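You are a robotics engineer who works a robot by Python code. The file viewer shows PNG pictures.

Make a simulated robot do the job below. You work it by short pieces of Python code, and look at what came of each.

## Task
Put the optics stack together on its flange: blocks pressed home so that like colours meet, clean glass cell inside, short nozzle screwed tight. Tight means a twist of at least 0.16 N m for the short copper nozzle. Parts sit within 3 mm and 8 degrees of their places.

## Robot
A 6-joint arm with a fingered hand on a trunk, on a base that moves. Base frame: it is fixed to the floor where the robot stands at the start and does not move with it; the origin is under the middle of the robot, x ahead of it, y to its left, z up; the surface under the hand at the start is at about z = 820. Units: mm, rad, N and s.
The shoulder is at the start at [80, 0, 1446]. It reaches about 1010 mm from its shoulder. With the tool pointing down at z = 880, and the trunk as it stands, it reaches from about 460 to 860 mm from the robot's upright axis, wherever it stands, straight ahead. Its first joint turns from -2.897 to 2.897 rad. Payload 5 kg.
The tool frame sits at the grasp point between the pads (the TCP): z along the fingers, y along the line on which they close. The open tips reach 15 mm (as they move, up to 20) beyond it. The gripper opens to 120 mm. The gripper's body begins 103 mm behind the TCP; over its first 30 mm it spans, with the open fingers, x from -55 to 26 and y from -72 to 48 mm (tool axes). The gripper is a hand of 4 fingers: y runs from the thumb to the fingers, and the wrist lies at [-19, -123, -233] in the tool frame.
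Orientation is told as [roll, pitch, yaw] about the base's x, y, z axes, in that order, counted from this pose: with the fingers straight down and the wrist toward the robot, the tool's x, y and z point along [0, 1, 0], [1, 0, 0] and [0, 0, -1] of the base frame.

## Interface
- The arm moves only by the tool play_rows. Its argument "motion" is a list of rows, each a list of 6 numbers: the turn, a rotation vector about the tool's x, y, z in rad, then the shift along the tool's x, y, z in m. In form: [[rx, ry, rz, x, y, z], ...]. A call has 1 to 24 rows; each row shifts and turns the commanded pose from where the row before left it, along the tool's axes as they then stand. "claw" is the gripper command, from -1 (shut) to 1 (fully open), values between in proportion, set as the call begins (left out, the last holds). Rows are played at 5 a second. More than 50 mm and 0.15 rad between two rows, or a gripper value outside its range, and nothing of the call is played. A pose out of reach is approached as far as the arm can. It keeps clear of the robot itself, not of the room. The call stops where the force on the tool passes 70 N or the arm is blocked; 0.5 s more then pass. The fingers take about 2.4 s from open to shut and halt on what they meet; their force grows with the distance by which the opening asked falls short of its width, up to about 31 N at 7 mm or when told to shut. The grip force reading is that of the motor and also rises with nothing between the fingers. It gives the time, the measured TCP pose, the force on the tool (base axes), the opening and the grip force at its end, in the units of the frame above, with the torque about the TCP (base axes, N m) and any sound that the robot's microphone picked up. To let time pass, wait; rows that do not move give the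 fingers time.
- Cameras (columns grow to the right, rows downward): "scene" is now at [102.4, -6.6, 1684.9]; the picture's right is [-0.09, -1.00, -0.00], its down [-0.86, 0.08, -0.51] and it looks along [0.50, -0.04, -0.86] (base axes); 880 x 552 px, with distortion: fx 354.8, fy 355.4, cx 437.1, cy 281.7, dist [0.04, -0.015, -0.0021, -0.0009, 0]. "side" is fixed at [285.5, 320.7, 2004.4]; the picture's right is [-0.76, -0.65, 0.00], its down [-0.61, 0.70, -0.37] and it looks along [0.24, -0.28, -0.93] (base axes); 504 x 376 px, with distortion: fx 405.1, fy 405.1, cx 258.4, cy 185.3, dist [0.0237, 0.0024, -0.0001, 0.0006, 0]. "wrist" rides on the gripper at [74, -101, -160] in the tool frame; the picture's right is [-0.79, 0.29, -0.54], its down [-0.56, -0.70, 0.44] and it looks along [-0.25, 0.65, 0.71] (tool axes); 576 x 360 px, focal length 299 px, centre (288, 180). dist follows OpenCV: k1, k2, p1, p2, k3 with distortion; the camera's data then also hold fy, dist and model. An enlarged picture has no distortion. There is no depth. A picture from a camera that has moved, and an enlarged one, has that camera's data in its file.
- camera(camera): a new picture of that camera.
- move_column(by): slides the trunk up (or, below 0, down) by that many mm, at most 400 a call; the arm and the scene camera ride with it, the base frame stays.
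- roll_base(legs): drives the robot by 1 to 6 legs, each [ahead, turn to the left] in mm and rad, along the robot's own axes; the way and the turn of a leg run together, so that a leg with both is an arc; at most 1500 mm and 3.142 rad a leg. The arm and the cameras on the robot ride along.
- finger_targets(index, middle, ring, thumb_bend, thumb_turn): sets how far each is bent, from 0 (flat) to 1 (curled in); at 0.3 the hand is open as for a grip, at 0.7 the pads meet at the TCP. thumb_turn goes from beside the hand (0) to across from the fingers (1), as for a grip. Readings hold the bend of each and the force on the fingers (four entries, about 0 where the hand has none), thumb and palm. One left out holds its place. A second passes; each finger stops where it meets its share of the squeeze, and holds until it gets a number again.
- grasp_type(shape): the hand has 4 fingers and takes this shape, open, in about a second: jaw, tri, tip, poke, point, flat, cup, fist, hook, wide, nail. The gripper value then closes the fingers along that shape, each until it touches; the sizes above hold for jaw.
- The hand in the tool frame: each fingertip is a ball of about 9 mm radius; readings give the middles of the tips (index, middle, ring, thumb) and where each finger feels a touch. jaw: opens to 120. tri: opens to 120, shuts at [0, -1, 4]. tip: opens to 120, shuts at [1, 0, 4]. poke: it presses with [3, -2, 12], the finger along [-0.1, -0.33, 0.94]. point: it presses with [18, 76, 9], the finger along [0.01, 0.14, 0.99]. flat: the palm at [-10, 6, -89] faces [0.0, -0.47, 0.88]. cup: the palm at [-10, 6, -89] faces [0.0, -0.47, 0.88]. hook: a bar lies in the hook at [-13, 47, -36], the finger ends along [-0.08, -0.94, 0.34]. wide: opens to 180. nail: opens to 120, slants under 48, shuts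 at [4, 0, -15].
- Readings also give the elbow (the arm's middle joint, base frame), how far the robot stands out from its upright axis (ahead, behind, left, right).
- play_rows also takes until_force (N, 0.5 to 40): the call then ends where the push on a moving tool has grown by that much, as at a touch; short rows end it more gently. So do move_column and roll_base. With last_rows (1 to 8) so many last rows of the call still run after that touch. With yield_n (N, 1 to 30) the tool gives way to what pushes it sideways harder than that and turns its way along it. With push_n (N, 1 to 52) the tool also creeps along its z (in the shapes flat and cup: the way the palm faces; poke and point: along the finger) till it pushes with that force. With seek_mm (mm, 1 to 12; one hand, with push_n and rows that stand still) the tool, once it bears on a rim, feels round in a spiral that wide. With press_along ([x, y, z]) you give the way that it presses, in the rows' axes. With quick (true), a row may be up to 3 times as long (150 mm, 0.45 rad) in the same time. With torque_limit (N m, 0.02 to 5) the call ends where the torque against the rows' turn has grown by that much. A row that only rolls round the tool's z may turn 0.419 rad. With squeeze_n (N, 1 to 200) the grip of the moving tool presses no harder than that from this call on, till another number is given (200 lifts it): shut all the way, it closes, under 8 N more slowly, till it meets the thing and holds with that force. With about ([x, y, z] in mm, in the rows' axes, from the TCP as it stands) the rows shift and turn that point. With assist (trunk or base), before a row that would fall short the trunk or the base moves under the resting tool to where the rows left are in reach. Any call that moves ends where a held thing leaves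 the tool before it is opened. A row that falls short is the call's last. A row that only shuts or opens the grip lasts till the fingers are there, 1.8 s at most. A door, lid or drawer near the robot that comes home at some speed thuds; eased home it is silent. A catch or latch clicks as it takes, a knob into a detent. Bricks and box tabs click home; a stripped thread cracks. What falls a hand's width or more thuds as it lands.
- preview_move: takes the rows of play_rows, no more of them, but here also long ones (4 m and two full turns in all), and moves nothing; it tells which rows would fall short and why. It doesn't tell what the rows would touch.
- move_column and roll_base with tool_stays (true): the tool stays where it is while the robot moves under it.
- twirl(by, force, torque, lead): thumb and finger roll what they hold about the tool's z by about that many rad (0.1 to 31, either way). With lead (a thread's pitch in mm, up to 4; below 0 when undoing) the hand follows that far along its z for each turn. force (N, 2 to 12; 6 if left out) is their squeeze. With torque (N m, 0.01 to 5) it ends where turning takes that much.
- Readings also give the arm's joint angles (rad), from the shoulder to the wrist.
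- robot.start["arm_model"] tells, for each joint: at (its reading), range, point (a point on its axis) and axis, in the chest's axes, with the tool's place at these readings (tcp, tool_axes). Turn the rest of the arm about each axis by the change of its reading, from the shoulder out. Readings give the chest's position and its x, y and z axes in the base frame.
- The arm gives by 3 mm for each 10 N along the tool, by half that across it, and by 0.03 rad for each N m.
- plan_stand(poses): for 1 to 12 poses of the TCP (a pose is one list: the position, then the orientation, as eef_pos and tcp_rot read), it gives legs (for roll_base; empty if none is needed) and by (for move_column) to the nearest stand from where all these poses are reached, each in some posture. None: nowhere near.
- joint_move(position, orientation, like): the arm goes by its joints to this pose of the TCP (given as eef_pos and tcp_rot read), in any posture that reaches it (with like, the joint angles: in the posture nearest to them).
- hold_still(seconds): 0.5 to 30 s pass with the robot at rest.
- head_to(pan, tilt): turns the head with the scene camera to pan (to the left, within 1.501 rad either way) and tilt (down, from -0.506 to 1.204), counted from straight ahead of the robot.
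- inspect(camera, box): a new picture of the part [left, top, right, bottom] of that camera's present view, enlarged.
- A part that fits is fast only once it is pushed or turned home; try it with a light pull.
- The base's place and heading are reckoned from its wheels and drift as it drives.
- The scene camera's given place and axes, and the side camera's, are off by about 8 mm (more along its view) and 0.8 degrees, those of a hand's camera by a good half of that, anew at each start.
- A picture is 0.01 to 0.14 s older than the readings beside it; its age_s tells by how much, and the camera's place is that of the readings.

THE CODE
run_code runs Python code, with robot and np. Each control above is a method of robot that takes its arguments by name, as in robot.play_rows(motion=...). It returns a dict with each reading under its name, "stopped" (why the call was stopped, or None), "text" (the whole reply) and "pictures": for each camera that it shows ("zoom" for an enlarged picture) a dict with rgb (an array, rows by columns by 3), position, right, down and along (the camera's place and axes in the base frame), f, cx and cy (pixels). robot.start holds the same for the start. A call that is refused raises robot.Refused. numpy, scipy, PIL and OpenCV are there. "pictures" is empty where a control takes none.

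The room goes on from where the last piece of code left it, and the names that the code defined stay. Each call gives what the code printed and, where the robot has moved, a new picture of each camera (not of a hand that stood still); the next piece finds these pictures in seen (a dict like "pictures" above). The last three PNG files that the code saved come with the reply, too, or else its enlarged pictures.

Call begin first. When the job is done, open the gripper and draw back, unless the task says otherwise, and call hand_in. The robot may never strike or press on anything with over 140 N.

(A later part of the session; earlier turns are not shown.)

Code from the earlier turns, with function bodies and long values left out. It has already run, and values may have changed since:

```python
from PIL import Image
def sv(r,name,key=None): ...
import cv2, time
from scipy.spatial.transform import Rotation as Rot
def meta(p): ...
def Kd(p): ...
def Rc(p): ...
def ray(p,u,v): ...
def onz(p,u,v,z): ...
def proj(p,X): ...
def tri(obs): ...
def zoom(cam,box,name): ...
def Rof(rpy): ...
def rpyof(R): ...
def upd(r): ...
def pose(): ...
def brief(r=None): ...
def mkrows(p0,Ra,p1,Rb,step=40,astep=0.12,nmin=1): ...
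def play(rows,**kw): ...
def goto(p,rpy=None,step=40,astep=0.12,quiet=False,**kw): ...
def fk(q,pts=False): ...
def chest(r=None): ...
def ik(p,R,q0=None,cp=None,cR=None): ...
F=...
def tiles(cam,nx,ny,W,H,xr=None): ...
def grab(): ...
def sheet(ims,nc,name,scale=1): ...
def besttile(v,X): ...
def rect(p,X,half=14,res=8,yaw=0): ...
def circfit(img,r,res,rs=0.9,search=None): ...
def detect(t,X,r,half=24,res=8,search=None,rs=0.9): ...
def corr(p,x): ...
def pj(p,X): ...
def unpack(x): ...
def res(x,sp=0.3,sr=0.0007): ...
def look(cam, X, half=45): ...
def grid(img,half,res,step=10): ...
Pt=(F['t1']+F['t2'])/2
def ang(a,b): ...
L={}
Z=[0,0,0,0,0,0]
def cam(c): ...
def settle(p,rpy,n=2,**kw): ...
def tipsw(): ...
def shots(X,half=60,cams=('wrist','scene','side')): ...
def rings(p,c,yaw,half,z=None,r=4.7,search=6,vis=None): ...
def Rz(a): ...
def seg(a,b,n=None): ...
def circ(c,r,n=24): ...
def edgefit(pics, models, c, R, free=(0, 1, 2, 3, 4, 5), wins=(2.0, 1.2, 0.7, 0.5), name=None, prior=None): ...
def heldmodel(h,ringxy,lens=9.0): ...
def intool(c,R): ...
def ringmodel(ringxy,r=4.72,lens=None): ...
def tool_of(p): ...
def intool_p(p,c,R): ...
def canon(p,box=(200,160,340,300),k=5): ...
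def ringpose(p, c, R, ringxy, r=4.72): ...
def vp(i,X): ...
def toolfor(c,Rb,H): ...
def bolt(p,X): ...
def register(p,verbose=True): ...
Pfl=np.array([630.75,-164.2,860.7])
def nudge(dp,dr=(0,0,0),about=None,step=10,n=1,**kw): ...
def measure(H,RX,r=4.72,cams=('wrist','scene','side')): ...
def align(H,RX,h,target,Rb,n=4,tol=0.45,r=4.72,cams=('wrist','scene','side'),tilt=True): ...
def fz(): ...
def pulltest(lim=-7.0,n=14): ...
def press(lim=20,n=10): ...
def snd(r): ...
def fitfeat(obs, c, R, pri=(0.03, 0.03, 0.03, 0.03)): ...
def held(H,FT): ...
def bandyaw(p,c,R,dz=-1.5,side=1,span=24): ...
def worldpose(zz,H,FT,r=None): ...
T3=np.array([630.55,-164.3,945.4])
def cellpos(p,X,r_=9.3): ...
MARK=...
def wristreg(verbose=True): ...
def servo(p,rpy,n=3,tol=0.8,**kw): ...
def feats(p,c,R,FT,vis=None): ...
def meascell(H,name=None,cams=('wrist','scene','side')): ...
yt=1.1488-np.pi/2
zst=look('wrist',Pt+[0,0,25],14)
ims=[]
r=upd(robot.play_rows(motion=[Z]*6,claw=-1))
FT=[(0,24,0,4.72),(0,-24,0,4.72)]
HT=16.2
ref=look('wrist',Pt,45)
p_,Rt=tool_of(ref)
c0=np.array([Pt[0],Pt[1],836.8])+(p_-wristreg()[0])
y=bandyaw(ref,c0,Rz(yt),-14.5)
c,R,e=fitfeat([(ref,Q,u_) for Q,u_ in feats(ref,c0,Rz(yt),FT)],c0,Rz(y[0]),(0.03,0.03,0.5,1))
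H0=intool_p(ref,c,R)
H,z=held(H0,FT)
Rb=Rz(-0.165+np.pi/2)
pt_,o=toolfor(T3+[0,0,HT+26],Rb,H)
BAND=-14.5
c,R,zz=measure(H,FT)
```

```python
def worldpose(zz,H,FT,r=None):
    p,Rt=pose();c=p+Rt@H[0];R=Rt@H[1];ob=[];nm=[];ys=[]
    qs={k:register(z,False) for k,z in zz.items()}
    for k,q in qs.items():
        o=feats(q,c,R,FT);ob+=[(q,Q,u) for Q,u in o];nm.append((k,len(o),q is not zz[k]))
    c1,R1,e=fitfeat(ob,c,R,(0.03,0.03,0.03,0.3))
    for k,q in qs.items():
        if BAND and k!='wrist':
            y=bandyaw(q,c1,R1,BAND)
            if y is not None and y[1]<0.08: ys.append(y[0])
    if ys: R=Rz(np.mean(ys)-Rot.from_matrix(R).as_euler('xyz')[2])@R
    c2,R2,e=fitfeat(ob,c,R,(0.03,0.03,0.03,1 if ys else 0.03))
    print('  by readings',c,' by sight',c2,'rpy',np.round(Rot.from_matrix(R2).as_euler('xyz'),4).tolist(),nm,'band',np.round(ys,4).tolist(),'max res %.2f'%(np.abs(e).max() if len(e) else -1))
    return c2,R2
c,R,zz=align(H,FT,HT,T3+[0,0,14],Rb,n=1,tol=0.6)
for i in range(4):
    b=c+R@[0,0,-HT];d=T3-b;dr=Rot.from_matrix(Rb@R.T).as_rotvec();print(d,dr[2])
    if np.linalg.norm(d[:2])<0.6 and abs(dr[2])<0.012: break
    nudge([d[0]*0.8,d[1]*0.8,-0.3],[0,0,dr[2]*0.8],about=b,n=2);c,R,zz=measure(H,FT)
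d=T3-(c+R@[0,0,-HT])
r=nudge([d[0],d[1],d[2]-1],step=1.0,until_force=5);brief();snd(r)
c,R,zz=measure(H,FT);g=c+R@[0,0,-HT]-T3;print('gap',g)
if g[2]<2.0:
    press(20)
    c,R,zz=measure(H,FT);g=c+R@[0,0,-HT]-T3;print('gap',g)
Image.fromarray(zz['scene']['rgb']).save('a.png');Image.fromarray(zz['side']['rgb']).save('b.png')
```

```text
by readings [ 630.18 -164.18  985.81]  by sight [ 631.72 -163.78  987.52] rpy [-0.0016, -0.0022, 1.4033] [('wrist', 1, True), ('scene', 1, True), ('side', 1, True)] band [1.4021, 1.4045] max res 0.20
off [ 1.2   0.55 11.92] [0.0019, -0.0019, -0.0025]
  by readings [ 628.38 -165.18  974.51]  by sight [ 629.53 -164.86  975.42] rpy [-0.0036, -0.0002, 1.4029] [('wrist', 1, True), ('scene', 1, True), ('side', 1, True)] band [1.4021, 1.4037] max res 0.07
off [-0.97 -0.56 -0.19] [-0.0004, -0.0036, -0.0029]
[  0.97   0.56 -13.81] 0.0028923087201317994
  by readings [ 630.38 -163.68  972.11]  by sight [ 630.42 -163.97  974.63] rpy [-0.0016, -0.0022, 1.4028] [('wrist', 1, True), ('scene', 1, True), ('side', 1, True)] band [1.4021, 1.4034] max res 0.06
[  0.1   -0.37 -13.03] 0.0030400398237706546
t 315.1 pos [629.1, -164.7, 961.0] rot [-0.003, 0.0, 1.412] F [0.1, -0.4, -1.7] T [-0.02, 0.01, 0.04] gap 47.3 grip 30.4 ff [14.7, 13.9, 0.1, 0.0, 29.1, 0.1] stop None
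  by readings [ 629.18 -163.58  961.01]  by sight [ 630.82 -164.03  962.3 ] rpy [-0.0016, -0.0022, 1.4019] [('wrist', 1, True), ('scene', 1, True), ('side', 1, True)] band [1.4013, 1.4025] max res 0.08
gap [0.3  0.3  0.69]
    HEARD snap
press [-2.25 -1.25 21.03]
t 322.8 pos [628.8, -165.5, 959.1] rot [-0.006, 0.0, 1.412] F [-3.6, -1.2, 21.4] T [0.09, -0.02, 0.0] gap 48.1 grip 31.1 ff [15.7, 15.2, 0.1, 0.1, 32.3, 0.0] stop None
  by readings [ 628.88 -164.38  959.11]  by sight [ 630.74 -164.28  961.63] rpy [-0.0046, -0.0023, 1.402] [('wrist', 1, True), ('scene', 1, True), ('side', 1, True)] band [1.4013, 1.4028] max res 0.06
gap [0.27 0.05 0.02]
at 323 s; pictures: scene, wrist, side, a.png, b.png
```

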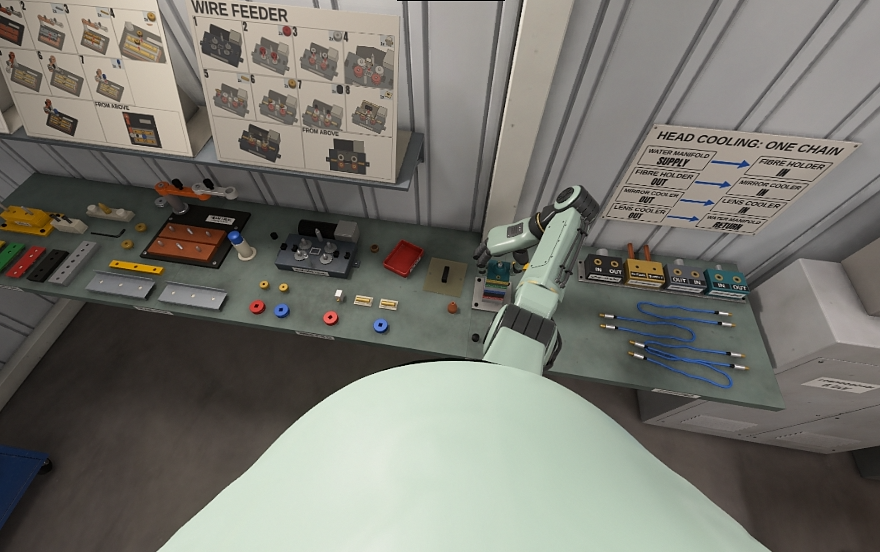

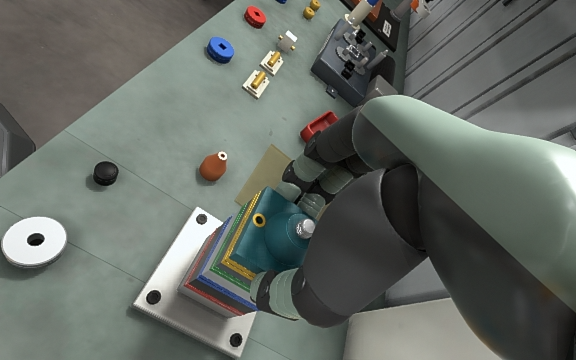

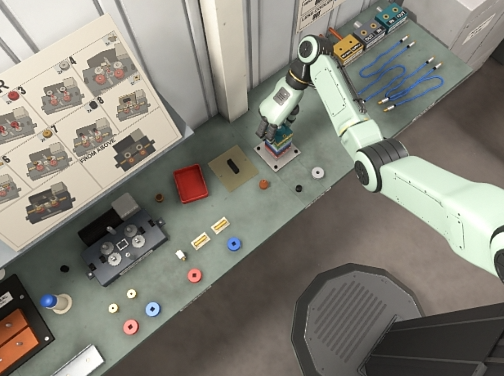

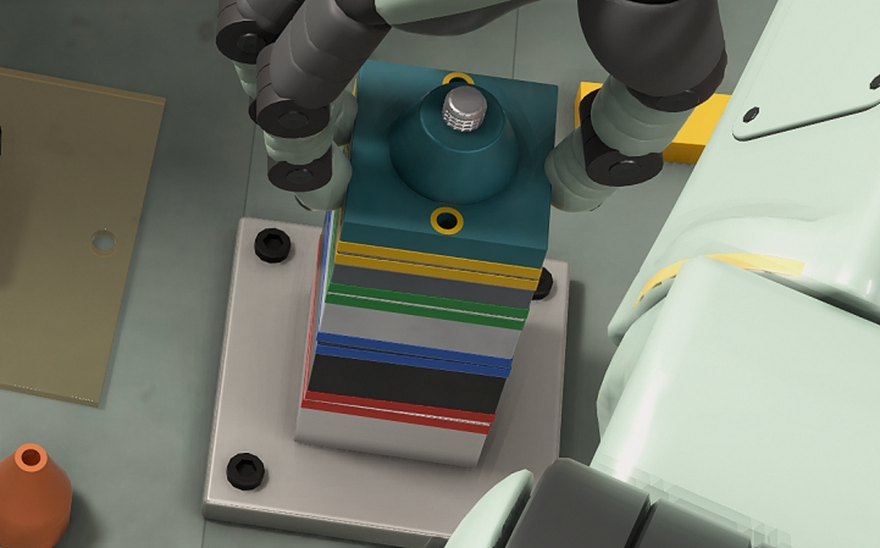

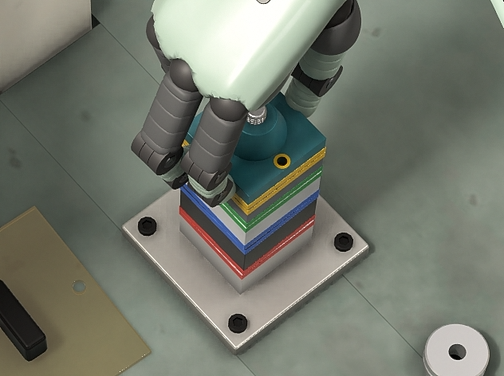

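```python
pulltest(-5.0)
c,R,zz=measure(H,FT);print('gap',c+R@[0,0,-HT]-T3)
press(3)
r=upd(robot.play_rows(motion=[Z]*5,claw=0.35));brief();snd(r)
r=nudge([0,0,25],step=8);r=nudge([0,0,40],step=12);brief()
goto([560,-150,1030],[0,0,0.9],step=20)
goto([500,-60,1000],[0,0,0.3],step=20)
goto([490,-50,880],[0,0,0.3],step=20)
Pn=F['noz'].copy()
zn=look('wrist',Pn-[0,0,18],24);Image.fromarray(zn['rgb']).save('a.png')
print(detect(zn,Pn,2.85,half=12,search=5,rs=0.6)[:3])
def vrect(p,X,half=25,res=10):
    d=np.array(X)-p['position'];e=np.cross(d,[0,0,1]);e/=np.linalg.norm(e)
    n=int(2*half*res);g=(np.arange(n)-(n-1)/2)/res;gx,gy=np.meshgrid(g,g)
    P=np.array(X)+gx[...,None]*e-gy[...,None]*np.array([0,0,1.]);uv=pj(p,P).astype(np.float32)
    return cv2.remap(p['rgb'],uv[...,0],uv[...,1],cv2.INTER_CUBIC)
Image.fromarray(grid(vrect(zn,[Pn[0],Pn[1],840.65],30,10),30,10,5)).save('b.png')
```

```text
pull [ 1.47  0.43 -6.88]
t 332.2 pos [629.2, -164.7, 960.7] rot [0.001, 0.001, 1.413] F [1.2, 0.7, -7.8] T [0.05, -0.01, -0.04] gap 47.4 grip 30.7 ff [14.5, 15.4, 0.0, 0.0, 28.9, 0.0] stop None
  by readings [ 629.28 -163.58  960.71]  by sight [ 630.63 -164.23  961.71] rpy [0.0024, -0.0012, 1.4026] [('wrist', 1, True), ('scene', 1, True), ('side', 1, True)] band [1.402, 1.4031] max res 0.08
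gap [0.04 0.1  0.1 ]
press [ 2.72 -0.43  3.92]
t 337.8 pos [629.3, -164.7, 960.1] rot [-0.001, 0.004, 1.414] F [2.8, 0.0, 4.8] T [0.01, 0.0, 0.03] gap 47.5 grip 31.4 ff [15.2, 15.2, 0.1, 0.0, 30.0, 0.1] stop None
t 340.6 pos [629.4, -164.8, 960.4] rot [0.001, 0.004, 1.414] F [0.8, -0.1, -0.4] T [-0.04, -0.01, -0.02] gap 80.6 grip 0.1 ff [0.1, 0.0, 0.1, 0.0, 0.0, 0.0] stop None
t 342.9 pos [628.6, -162.6, 1021.9] rot [-0.001, 0.004, 1.414] F [0.4, 0.8, 0.2] T [0.0, -0.05, -0.01] gap 80.6 grip 0.1 ff [0.1, 0.1, 0.0, 0.0, 0.0, 0.0] stop None
t 344.3 pos [559.7, -150.7, 1030.2] rot [0.002, 0.002, 0.897] F [0.8, 0.0, 0.1] T [0.02, 0.0, 0.01] gap 80.6 grip 0.1 ff [0.1, 0.0, 0.1, 0.0, 0.1, 0.0] stop None
t 345.9 pos [500.3, -59.5, 998.8] rot [-0.003, 0.004, 0.302] F [-0.4, -1.2, 0.5] T [0.02, 0.01, 0.01] gap 80.6 grip 0.1 ff [0.0, 0.1, 0.0, 0.0, 0.0, 0.0] stop None
t 347.5 pos [489.4, -50.2, 882.2] rot [-0.002, -0.003, 0.305] F [0.4, 0.4, -0.3] T [0.04, 0.04, 0.02] gap 80.6 grip 0.1 ff [0.1, 0.1, 0.0, 0.0, 0.0, 0.0] stop None
(array([584.9 , -47.33, 858.97]), np.float64(2.5309944374634408), np.float64(0.2597952108282768))
at 347 s; pictures: scene, wrist, side, a.png, b.png
```

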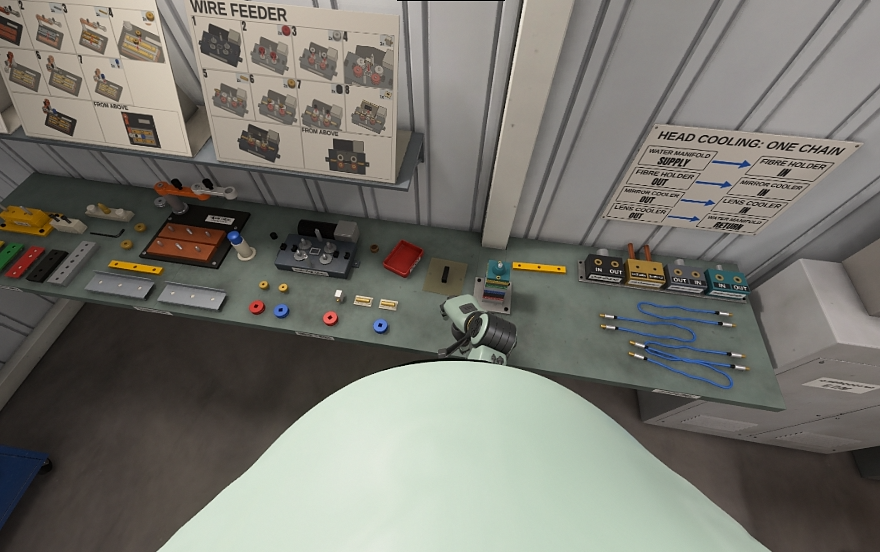

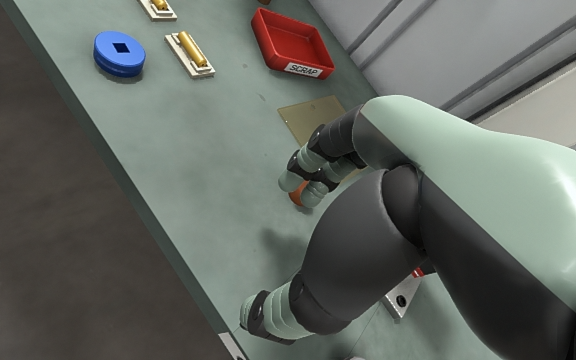

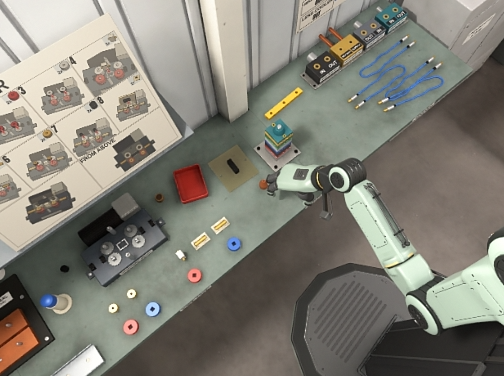

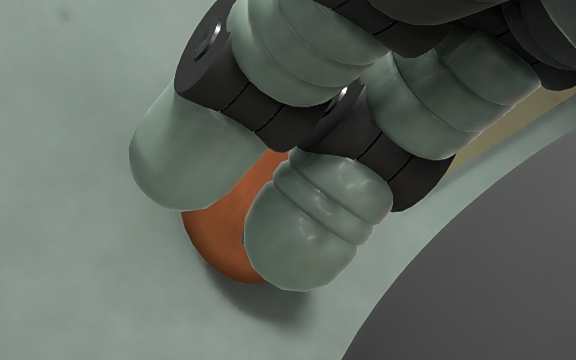

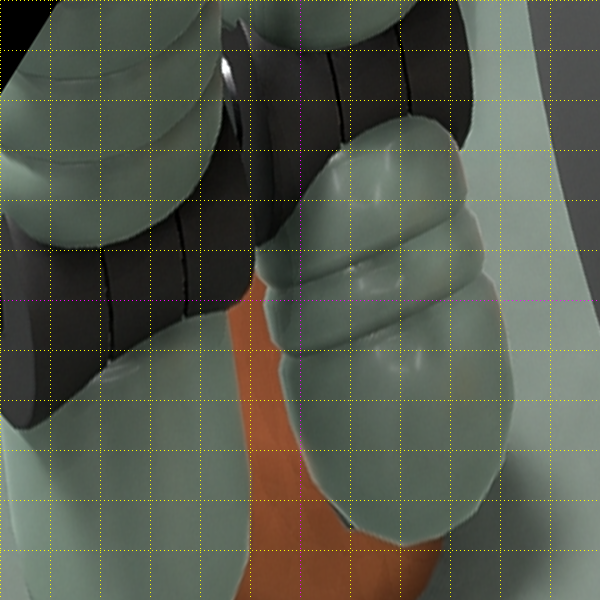

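```python
goto([485,-45,880],[0,0,-0.55],step=20,astep=0.1)
zn=look('wrist',Pn-[0,0,18],22);Image.fromarray(zn['rgb']).save('a.png')
X=detect(zn,Pn,2.85,half=12,search=5,rs=0.6);print(X[:3])
Image.fromarray(grid(vrect(zn,[X[0][0],X[0][1],840.65],35,9),35,9,5)).save('b.png')
d=Pn-[0,0,20]-zn['position'];print(np.degrees(np.arctan2(-d[2],np.hypot(*d[:2]))))
```

```text
t 349.7 pos [486.9, -45.8, 880.4] rot [0.001, -0.007, -0.559] F [0.2, 0.3, 0.1] T [-0.03, 0.01, -0.01] gap 80.6 grip 0.1 ff [0.1, 0.0, 0.0, 0.1, 0.0, 0.1] stop None
(array([585.89, -46.05, 858.97]), np.float64(2.919002070141602), np.float64(0.005982056758563685))
47.35914268671648
at 350 s; pictures: scene, wrist, side, a.png, b.png
```

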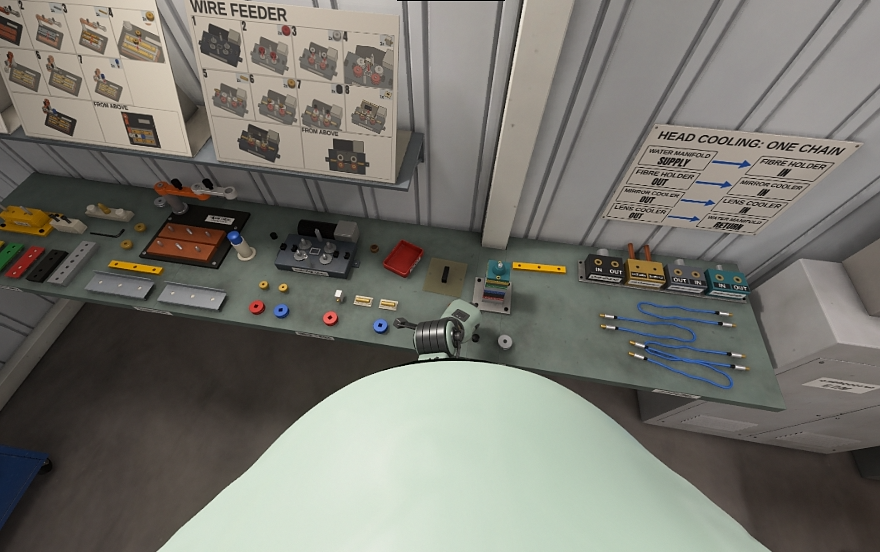

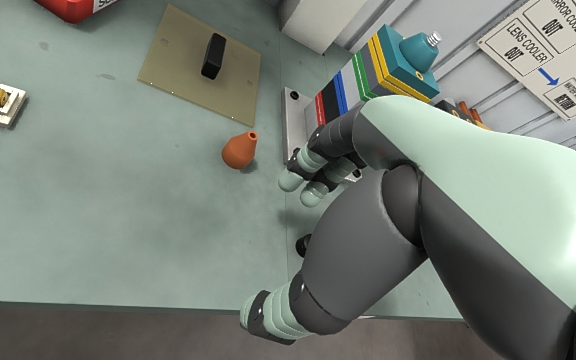

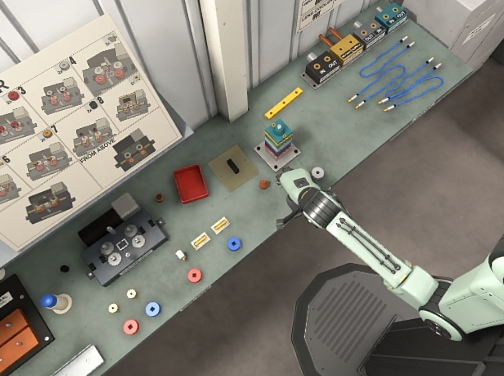

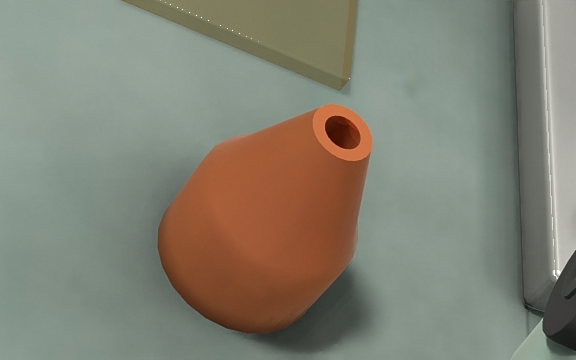

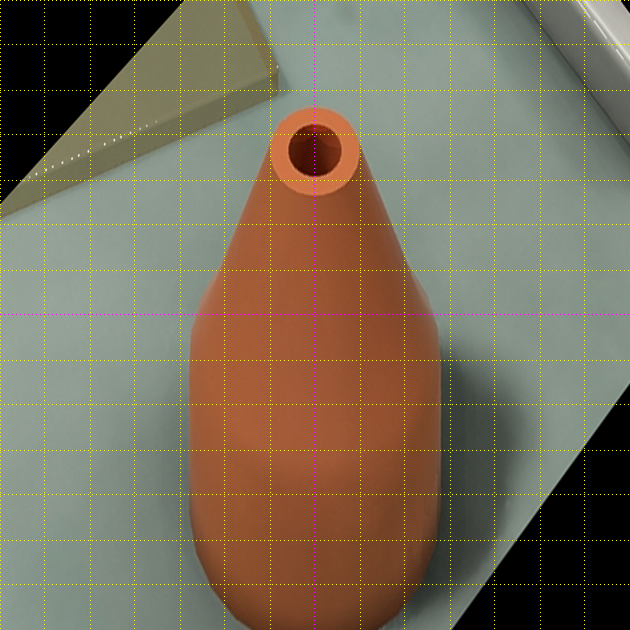

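```python
w=cam('wrist')
print('plate corners',onz(w,253,123,824.5),onz(w,138,76,824.5))
r=upd(robot.play_rows(motion=[Z]*5,claw=-0.28));brief()
goto([520,-45,900],[0,0,0.0],step=20,astep=0.1)
goto([Pn[0]-1,Pn[1],890],[0,0,0.0],step=15)
zz=shots(Pn-[0,0,15],35)
for k in zz: print(k,detect(zz[k],Pn,2.85,half=12,search=5,rs=0.6)[:3])
wristreg()
```

```text
plate corners [629.83 -70.49 824.5 ] [653.71  41.44 824.5 ]
t 351.7 pos [486.5, -46.0, 880.3] rot [0.0, -0.005, -0.555] F [0.0, -0.2, -1.3] T [-0.01, -0.01, -0.04] gap 40.8 grip 0.1 ff [0.0, 0.0, 0.0, 0.0, 0.0, 0.0] stop None
t 353.4 pos [519.7, -45.4, 898.7] rot [0.003, 0.005, 0.0] F [0.7, -0.3, 0.3] T [0.02, 0.01, 0.0] gap 40.8 grip 0.0 ff [0.1, 0.0, 0.0, 0.0, 0.0, 0.1] stop None
t 354.8 pos [587.9, -43.7, 890.0] rot [0.004, 0.003, 0.002] F [0.6, 0.5, 0.4] T [0.0, 0.02, -0.04] gap 40.8 grip 0.1 ff [0.0, 0.0, 0.0, 0.1, 0.0, 0.0] stop None
wrist (array([587.76, -45.92, 858.97]), np.float64(2.9120565806115235), np.float64(0.013026606481359893))
scene (array([587.45, -43.71, 858.97]), np.float64(3.0221169714379874), np.float64(0.313707408353279))
side (array([587.22, -45.44, 858.97]), np.float64(2.9398496534769323), np.float64(0.018985361396402542))
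  true [588.26 -45.21 890.57] [0.0035, 0.002, 0.0005] read [588.35 -45.55 890.92] ['c', 'noz'] max res 0.02
at 355 s; pictures: scene, wrist, side, a.png, b.png, c.png
```

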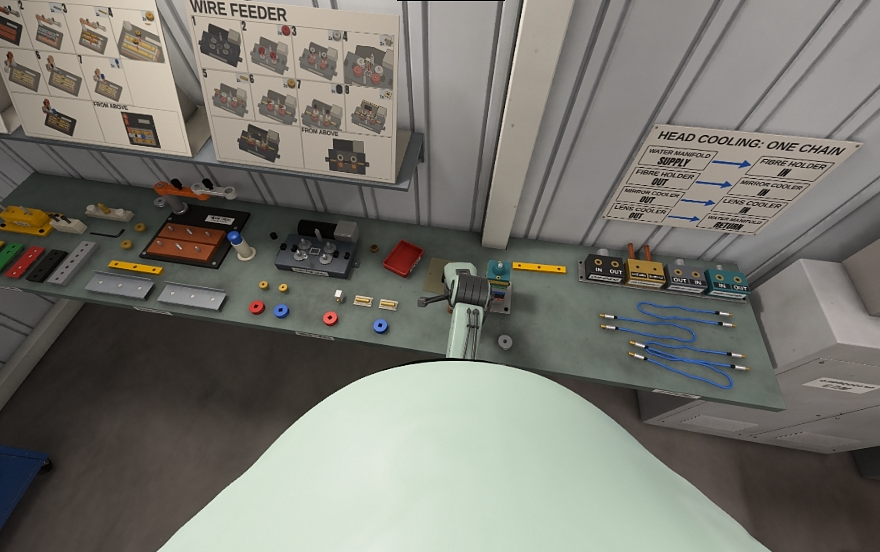

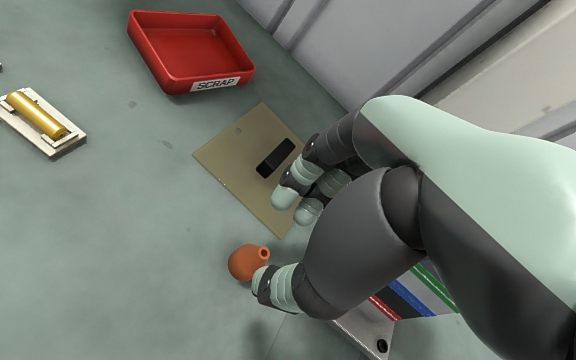

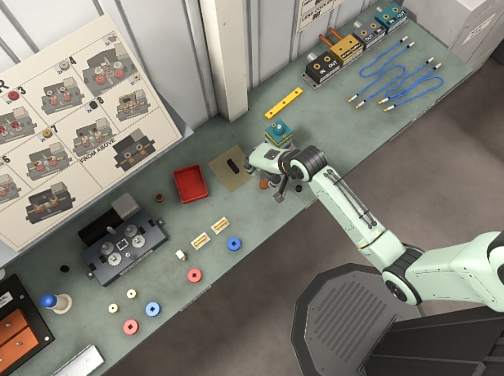

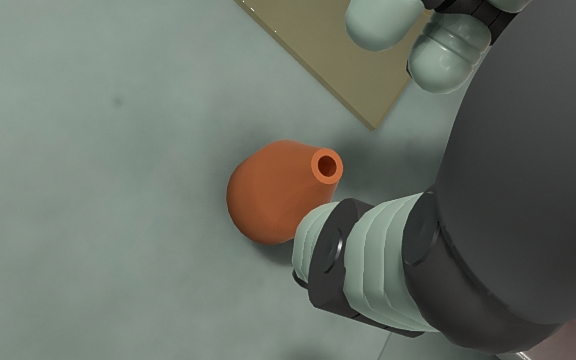

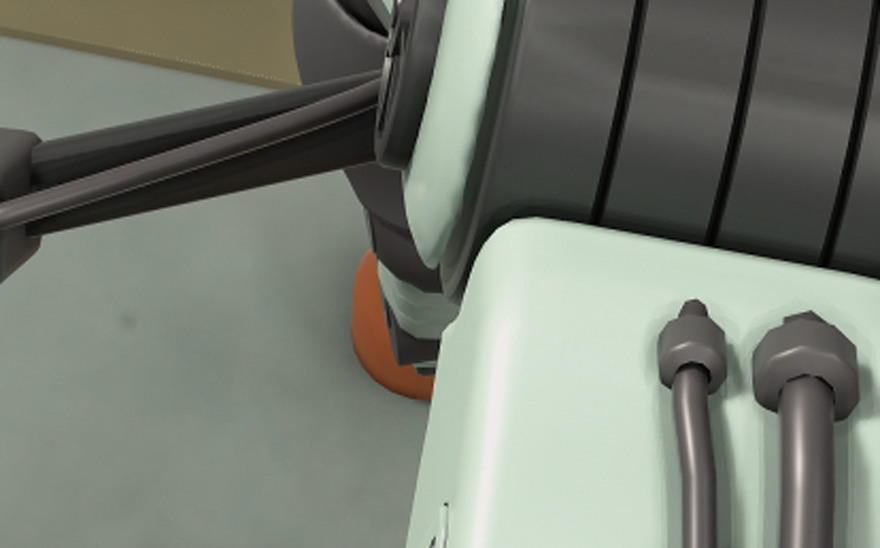

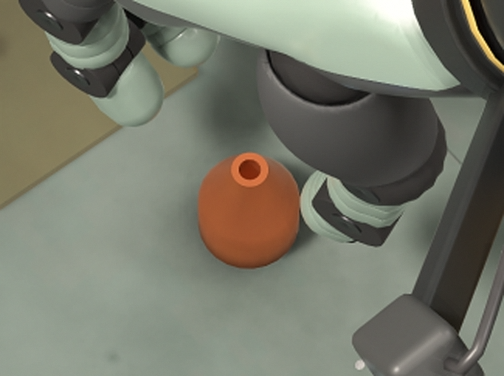

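```python
t,Rt=servo([Pn[0]-0.3,Pn[1],850],[0,0,0],n=1,step=6,until_force=3)
t,Rt=servo([Pn[0]-0.3,Pn[1],836.3],[0,0,0],n=2,tol=0.9,step=3,until_force=3);brief()
z0=look('side',Pn-[0,0,15],35);zw0=look('wrist',Pn-[0,0,15],30)
r=upd(robot.play_rows(motion=[Z]*3,claw=-0.46,squeeze_n=12));brief()
r=upd(robot.play_rows(motion=[Z]*8,claw=-1,squeeze_n=12));brief();print(r['fingertips'],r.get('touch'));snd(r)
ref=look('wrist',Pn-[0,0,15],30);z1=look('side',Pn-[0,0,15],35)
sheet([zw0['rgb'],ref['rgb']],2,'a.png');sheet([z0['rgb'],z1['rgb']],2,'b.png')
for p in (zw0,ref,z0,z1): print(detect(p,Pn,2.9,half=12,search=5,rs=0.6)[:3])
```

```text
true [588.25 -45.21 890.58] [0.0035, 0.002, 0.0005] read [588.35 -45.55 890.92] ['c', 'noz'] max res 0.02
  true [586.7  -45.63 849.79] [0.0036, -0.0006, 0.0006] read [585.77 -46.58 850.85] ['c', 'noz'] max res 0.05
  true [586.7  -45.63 849.78] [0.0036, -0.0006, 0.0006] read [585.77 -46.58 850.85] ['c', 'noz'] max res 0.05
  true [587.28 -46.19 836.59] [0.0038, -0.0003, 0.0005] read [586.18 -46.69 837.34] ['c', 'noz'] max res 0.05
t 358.2 pos [586.3, -45.8, 835.5] rot [0.005, -0.002, 0.0] F [0.3, 0.2, -0.5] T [-0.01, -0.02, 0.0] gap 40.8 grip 0.0 ff [0.0, 0.0, 0.0, 0.0, 0.0, 0.0] stop None
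t 359.4 pos [586.2, -45.8, 835.6] rot [0.005, -0.002, 0.0] F [0.5, 0.4, -0.1] T [0.0, 0.03, 0.03] gap 33.9 grip 0.1 ff [0.0, 0.0, 0.0, 0.1, 0.0, 0.0] stop None
t 361.7 pos [586.2, -45.7, 835.6] rot [0.005, -0.002, 0.0] F [0.0, 0.2, 1.3] T [-0.02, 0.02, -0.02] gap 20.1 grip 9.0 ff [3.5, 4.1, 0.1, 0.1, 7.4, 0.1] stop None
[[11.3, 17.7, 5.4], [-11.3, 17.3, 4.8], [-33.3, -6.9, -77.2], [0.6, -20.8, 2.8]] [[8.1, 11.0, 5.1], [-7.8, 11.2, 5.4], None, [-0.2, -13.1, 3.0]]
(array([586.84, -46.23, 858.97]), np.float64(2.914811765311117), np.float64(0.012584204212727273))
(array([586.67, -46.09, 858.97]), np.float64(2.9147891735321796), np.float64(0.012540824387972795))
(array([587.24, -45.4 , 858.97]), np.float64(2.9176971124492788), np.float64(0.07112399711387216))
(array([587.19, -45.19, 858.97]), np.float64(2.842696596411892), np.float64(0.1907772245652212))
at 362 s; pictures: scene, wrist, side, a.png, b.png
```

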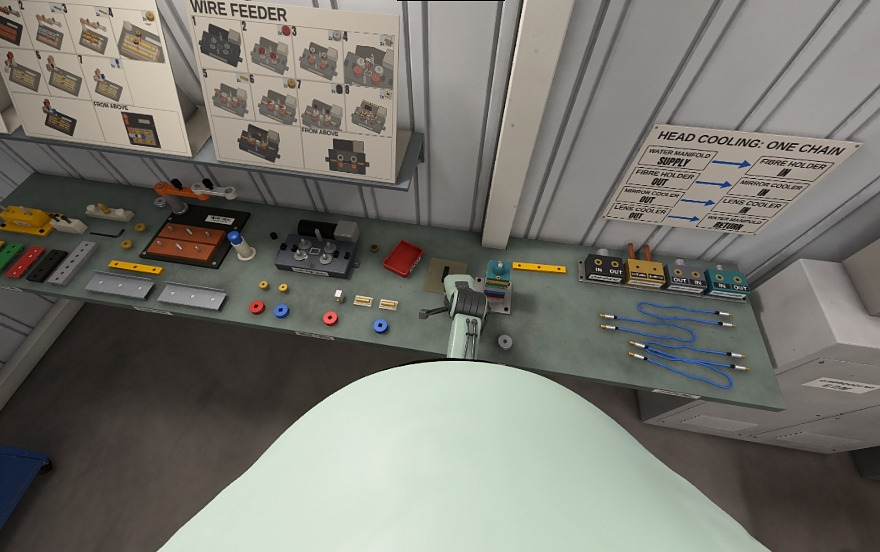

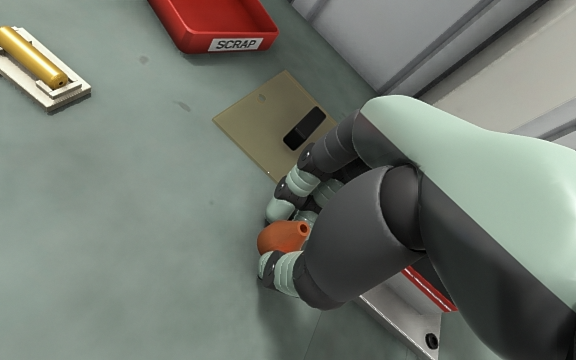

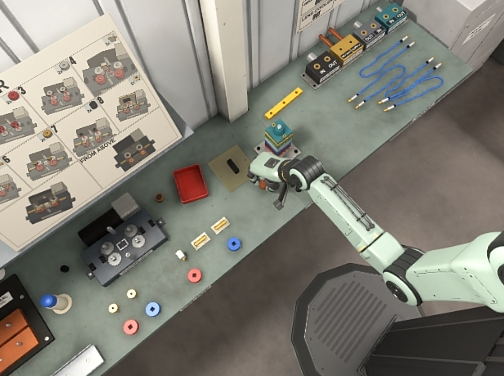

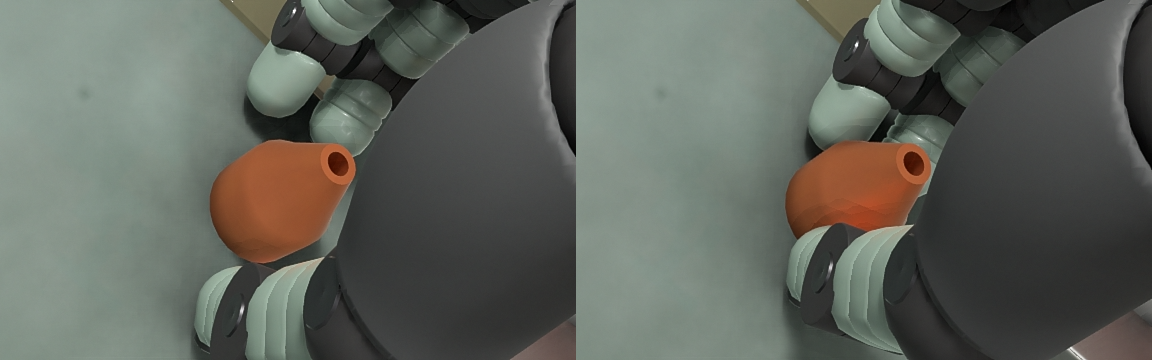

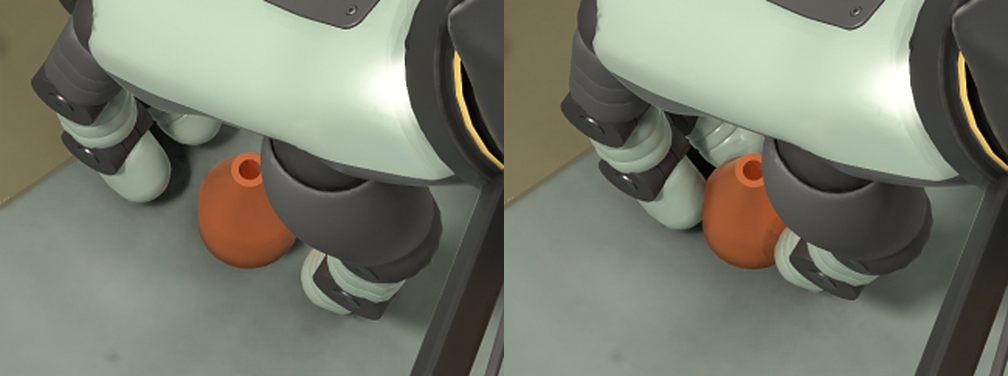

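```python
X=detect(ref,Pn,2.9,half=12,search=5,rs=0.6)[0];X=X+(ref['position']-X)*0
t_,Rt_=wristreg();p_,R_=tool_of(ref)
X=detect(ref,Pn+(p_-t_),2.9,half=12,search=5,rs=0.6)[0]
H0=intool_p(ref,X,np.eye(3));print(H0[0]);HN=38.3
MARK.pop('noz');BAND=None;FN=[(0,0,0,2.92)]
nudge([0,0,18],step=6);nudge([-25,10,150],step=20);brief()
r=upd(robot.move_column(by=45));brief();print(r['trunk travel left (down, up)'])
H,z=held(H0,FN)
box=(245,200,325,280);A=canon(ref,box,7);B=canon(z,box,7)
T4=np.array([630.65,-164.25,987.4]);Rb=Rz(1.40)
pt_,o=toolfor(T4+[0,0,HN+12],Rb,H);print(pt_,o,ik(pt_+[0,0,25],Rof(o)))
goto([pt_[0],pt_[1],1040],o,step=15,astep=0.1)
goto(pt_,o,step=8)
H,z=held(H,FN);C=canon(z,box,7);sheet([A,B,C],3,'a.png')
def measure(H,RX,r=4.72,cams=('wrist','scene','side')):
    p,Rt=pose();c=p+Rt@H[0]
    zz={k:look(k,(c+Pfl+[0,0,-26])/2,82) for k in cams}
    return worldpose(zz,H,RX,r)+(zz,)
c,R,zz=measure(H,FN)
Image.fromarray(look('scene',T4+[0,0,15],40)['rgb']).save('b.png');Image.fromarray(look('side',T4+[0,0,15],40)['rgb']).save('c.png')
```

```text
true [587.17 -46.23 836.68] [0.0039, -0.0007, 0.0003] read [585.95 -46.63 837.39] ['c', 'noz'] max res 0.07
[  0.93   0.23 -22.29]
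t 364.7 pos [562.8, -36.4, 1003.6] rot [0.005, -0.004, 0.001] F [0.3, -0.1, -1.5] T [0.02, -0.03, -0.01] gap 20.5 grip 12.1 ff [5.1, 5.9, 0.1, 0.1, 10.3, 0.0] stop None
t 365.8 pos [562.2, -35.6, 1047.7] rot [0.003, -0.002, 0.0] F [-0.4, -0.6, -1.9] T [0.0, -0.01, -0.01] gap 20.5 grip 12.0 ff [5.1, 6.0, 0.1, 0.0, 10.4, 0.0] stop None
[-826.0, 14.0]
  in tool [  0.72   0.62 -22.3 ] change [-0.21  0.39 -0.01] [0.0, -0.0, -0.0] 1
[ 631.23 -164.96 1015.39] [ 0.  -0.   1.4] (array([ 0.48,  0.66,  0.  ,  1.09,  0.65, -1.91, -1.71]), np.float64(1.5545163481348918e-15))
t 369.2 pos [632.6, -166.2, 1040.7] rot [0.0, -0.003, 1.398] F [0.2, 0.4, -1.3] T [0.05, 0.01, 0.0] gap 20.6 grip 12.2 ff [5.5, 5.8, 0.0, 0.0, 10.5, 0.0] stop None
t 370.5 pos [629.9, -164.7, 1013.6] rot [0.0, 0.0, 1.405] F [0.4, 0.7, -1.1] T [-0.02, 0.0, -0.02] gap 20.6 grip 12.2 ff [5.5, 5.8, 0.0, 0.0, 10.4, 0.0] stop None
  in tool [  1.15   0.61 -22.3 ] change [ 0.43 -0.01  0.  ] [0.0, -0.0, 0.0] 1
  by readings [ 628.86 -163.91 1035.9 ]  by sight [ 630.58 -164.28 1036.53] rpy [-0.0014, 0.0008, 1.4044] [('wrist', 1, True), ('scene', 1, True), ('side', 1, True)] band [] max res 0.16
at 370 s; pictures: scene, wrist, side, a.png, b.png, c.png
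```

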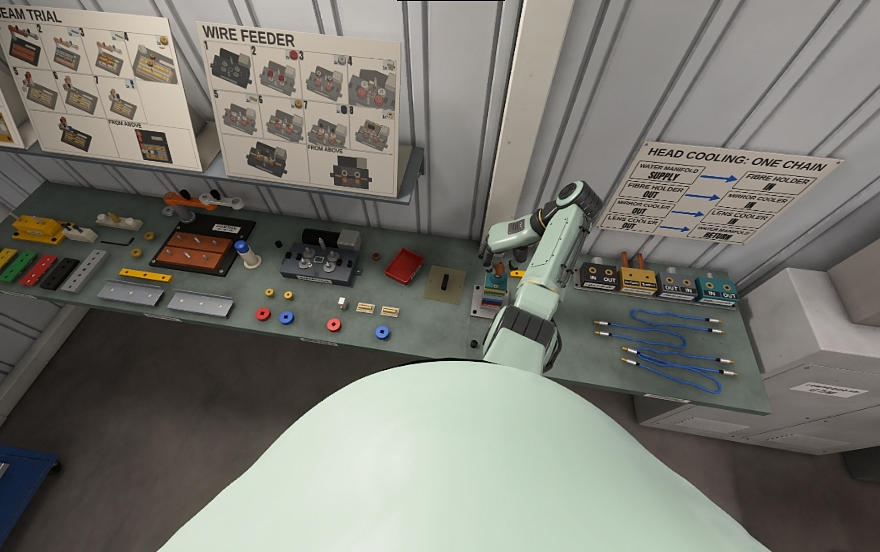

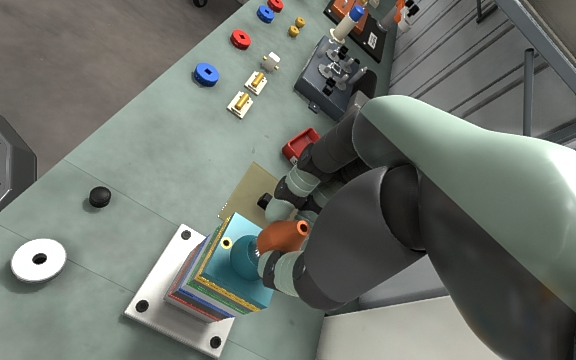

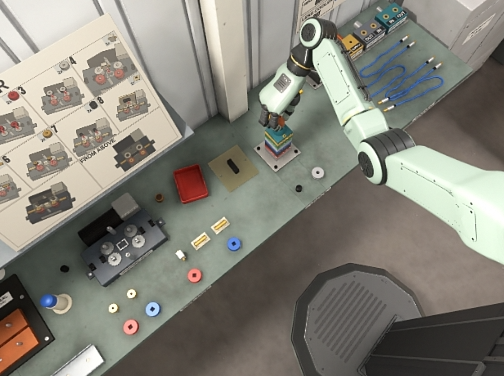

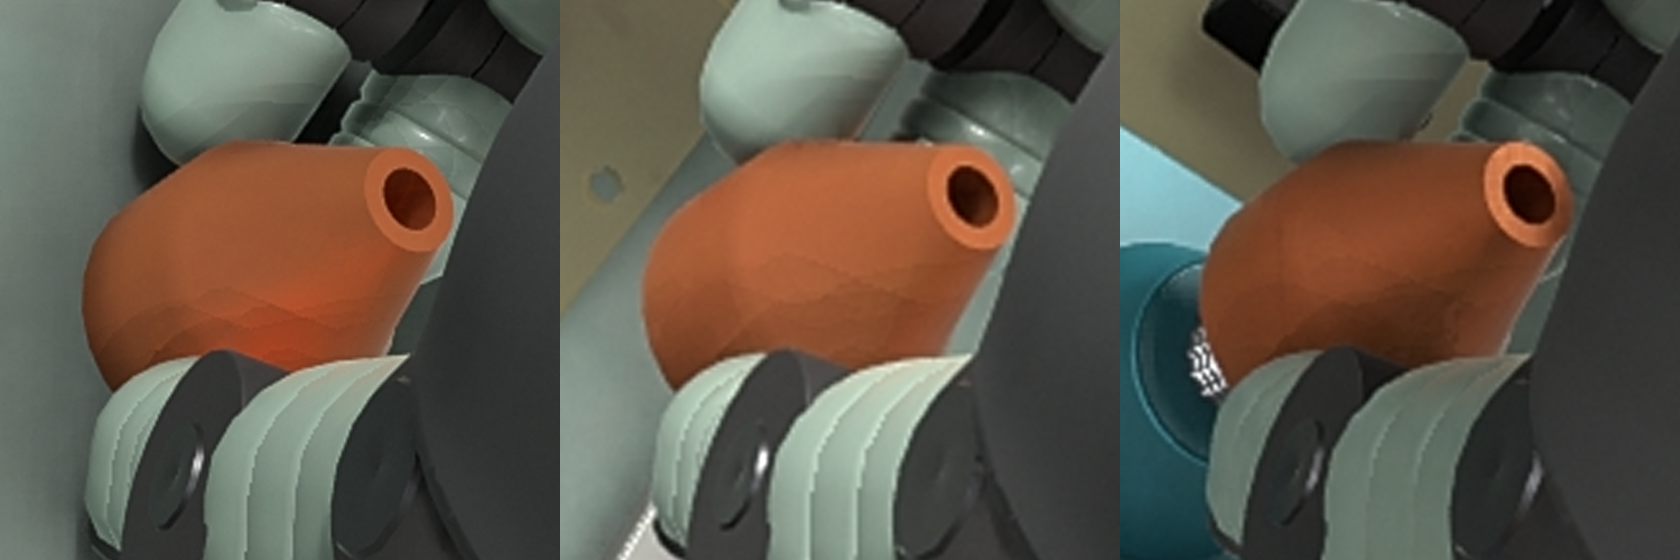

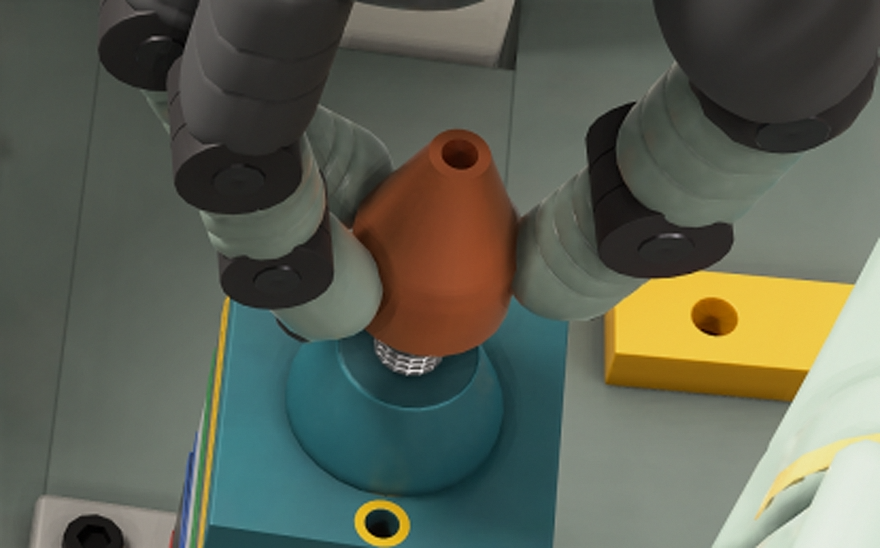

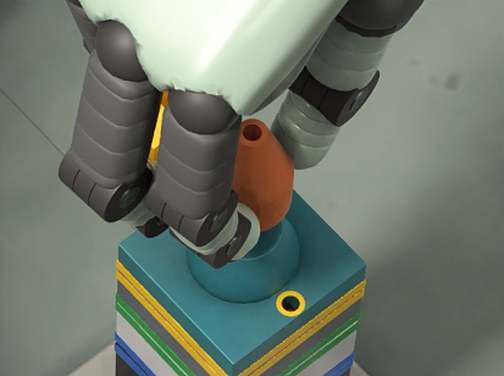

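```python
def nz():
    c,R,zz=measure(H,FN);d=T4+[0,0,HN]-c;print('   nozzle off',-d);return d,zz
d,zz=T4+[0,0,HN]-c,zz
r=nudge([d[0],d[1],d[2]+2.5],step=2,until_force=3);d,zz=nz()
for i in range(3):
    if np.linalg.norm(d[:2])<0.45: break
    nudge([d[0]*0.8,d[1]*0.8,-0.3],n=2);d,zz=nz()
r=nudge([d[0],d[1],d[2]-8],step=0.7,until_force=3);brief();snd(r);print(r.get('touch'))
d,zz=nz();print(fz())
Image.fromarray(look('scene',T4+[0,0,10],35)['rgb']).save('b.png')
```

```text
by readings [ 628.07 -165.31 1028.4 ]  by sight [ 630.38 -163.63 1028.9 ] rpy [-0.0014, 0.0008, 1.4034] [('wrist', 1, True), ('scene', 1, True), ('side', 1, True)] band [] max res 0.12
   nozzle off [-0.27  0.62  3.2 ]
  by readings [ 628.15 -165.28 1028.7 ]  by sight [ 630.48 -163.6  1029.07] rpy [-0.0024, 0.0018, 1.4034] [('wrist', 1, True), ('scene', 1, True), ('side', 1, True)] band [] max res 0.12
   nozzle off [-0.17  0.65  3.37]
  by readings [ 628.35 -165.38 1028.2 ]  by sight [ 630.61 -163.72 1028.55] rpy [-0.0024, 0.0018, 1.4034] [('wrist', 1, True), ('scene', 1, True), ('side', 1, True)] band [] max res 0.09
   nozzle off [-0.04  0.53  2.85]
  by readings [ 629.44 -165.5  1028.  ]  by sight [ 630.75 -164.9  1028.22] rpy [-0.0024, 0.0008, 1.4034] [('wrist', 1, True), ('scene', 1, True), ('side', 1, True)] band [] max res 0.14
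   nozzle off [ 0.1  -0.65  2.52]
t 375.9 pos [630.1, -164.1, 1000.5] rot [0.0, 0.0, 1.404] F [0.1, 0.6, -2.3] T [0.06, -0.01, 0.0] gap 20.5 grip 12.0 ff [5.6, 6.2, 0.0, 0.0, 10.0, 0.0] stop stopped in row 9: the force on the tool changed by as much as was asked; the commanded pose now lies on the row's line, as far along as the tool got
    HEARD pop
[[7.5, 10.5, 4.7], [-7.8, 12.4, 5.6], None, [0.1, -12.5, 2.9]]
  by readings [ 629.07 -163.31 1022.8 ]  by sight [ 630.62 -164.42 1022.84] rpy [-0.0014, 0.0008, 1.4034] [('wrist', 1, True), ('scene', 1, True), ('side', 1, True)] band [] max res 0.12
   nozzle off [-0.03 -0.17 -2.86]
[-1.24  1.17 -2.29]
at 377 s; pictures: scene, wrist, side, b.png
```

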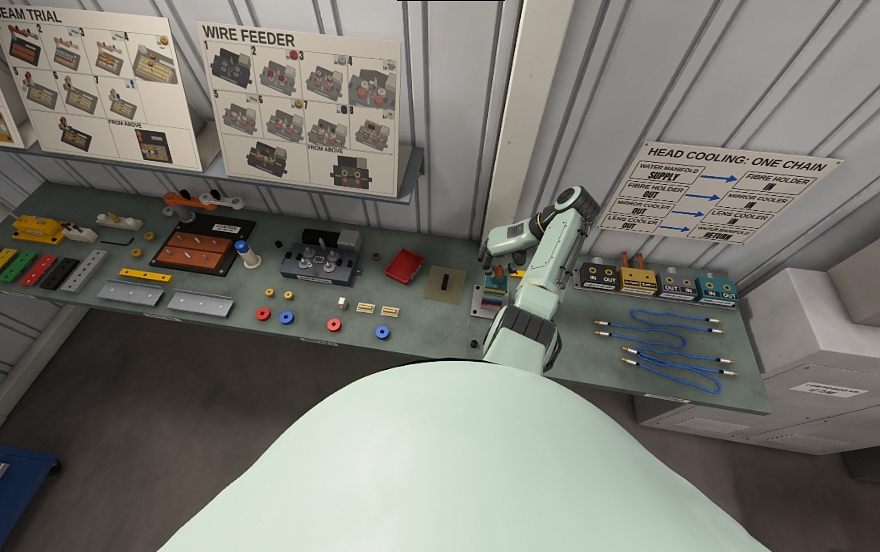

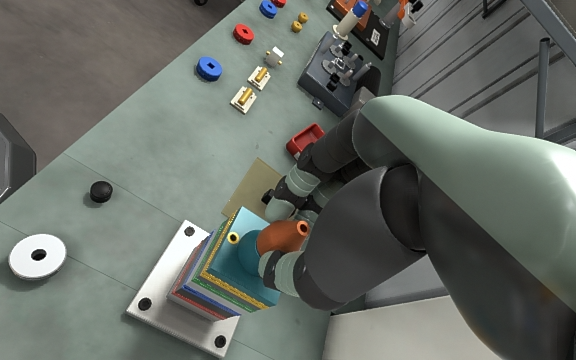

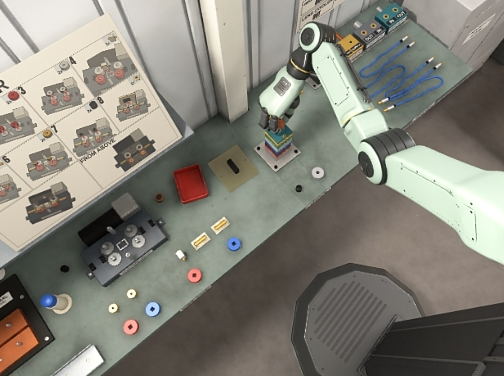

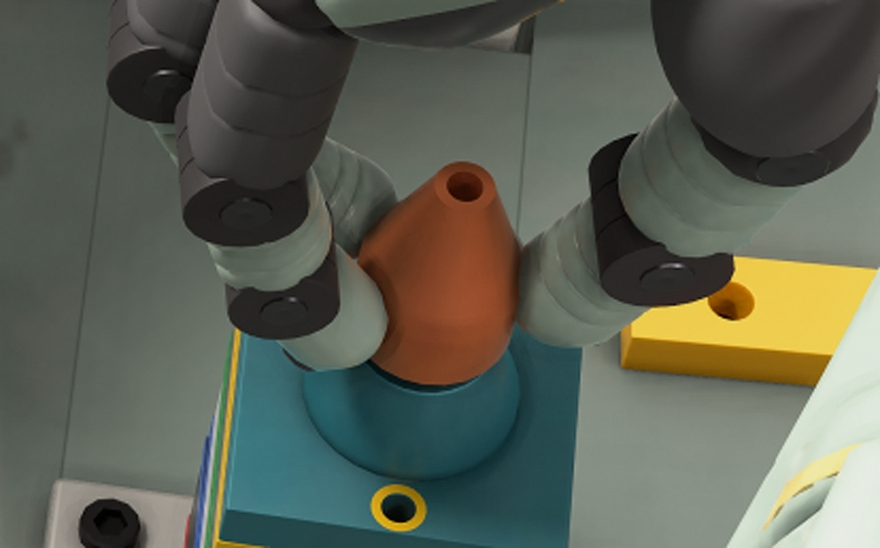

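```python
def tealcheck():
    zs=[register(look(k,Pfl+[0,0,60],82),False) for k in ('wrist','scene','side')]
    c0=np.array([630.65,-164.25,961.65]);ob=[(q,Q,u_) for q in zs for Q,u_ in feats(q,c0,Rz(1.4025),FT)]
    c,R,e=fitfeat(ob,c0,Rz(1.4025),(0.03,0.03,0.03,1));print('teal',c,len(ob))
tealcheck()
print(robot.preview_move(motion=[[0,0,0.115,0,0,0]]*24)['text'])
def state():
    r=upd(robot.play_rows(motion=[Z]*3));brief();print('   meanF',r['mean force'],'touch',r.get('touch'));snd(r)
r=upd(robot.play_rows(motion=[[0,0,0.08,0,0,0]]*12,about=[1.0,0.5,0],push_n=3,torque_limit=0.12));brief();snd(r)
state();d,zz=nz()
Image.fromarray(look('side',T4+[0,0,10],35)['rgb']).save('b.png');Image.fromarray(look('wrist',T4+[0,0,10],30)['rgb']).save('a.png')
```

```text
teal [ 630.63 -164.26  961.5 ] 2
every row is in reach
fingertips at the last pose, as now bent (base frame): [[645.0, -180.0, 996.0], [623.0, -185.0, 996.0], [596.0, -168.0, 1079.0], [626.0, -145.0, 998.0]]
t 379.3 pos [629.9, -165.8, 1000.2] rot [0.0, 0.003, 0.446] F [0.9, 1.6, 3.4] T [0.03, -0.03, 0.04] gap 20.6 grip 11.6 ff [6.5, 6.5, 0.0, 0.1, 10.3, 0.0] stop None
t 379.9 pos [630.0, -165.8, 1000.2] rot [-0.001, 0.003, 0.447] F [0.4, 2.1, 2.9] T [0.05, -0.06, -0.01] gap 20.6 grip 12.1 ff [6.5, 6.2, 0.0, 0.0, 10.6, 0.1] stop None
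   meanF [0.45, 1.53, 2.51] touch [[7.9, 11.6, 5.1], [-8.1, 11.3, 3.6], None, [0.9, -12.4, 2.8]]
  by readings [ 630.1  -164.45 1022.5 ]  by sight [ 630.6  -164.51 1022.7 ] rpy [-0.0024, 0.0038, 0.4464] [('wrist', 1, True), ('scene', 1, True), ('side', 1, True)] band [] max res 0.28
   nozzle off [-0.05 -0.26 -3.  ]
at 380 s; pictures: scene, wrist, side, b.png, a.png
```

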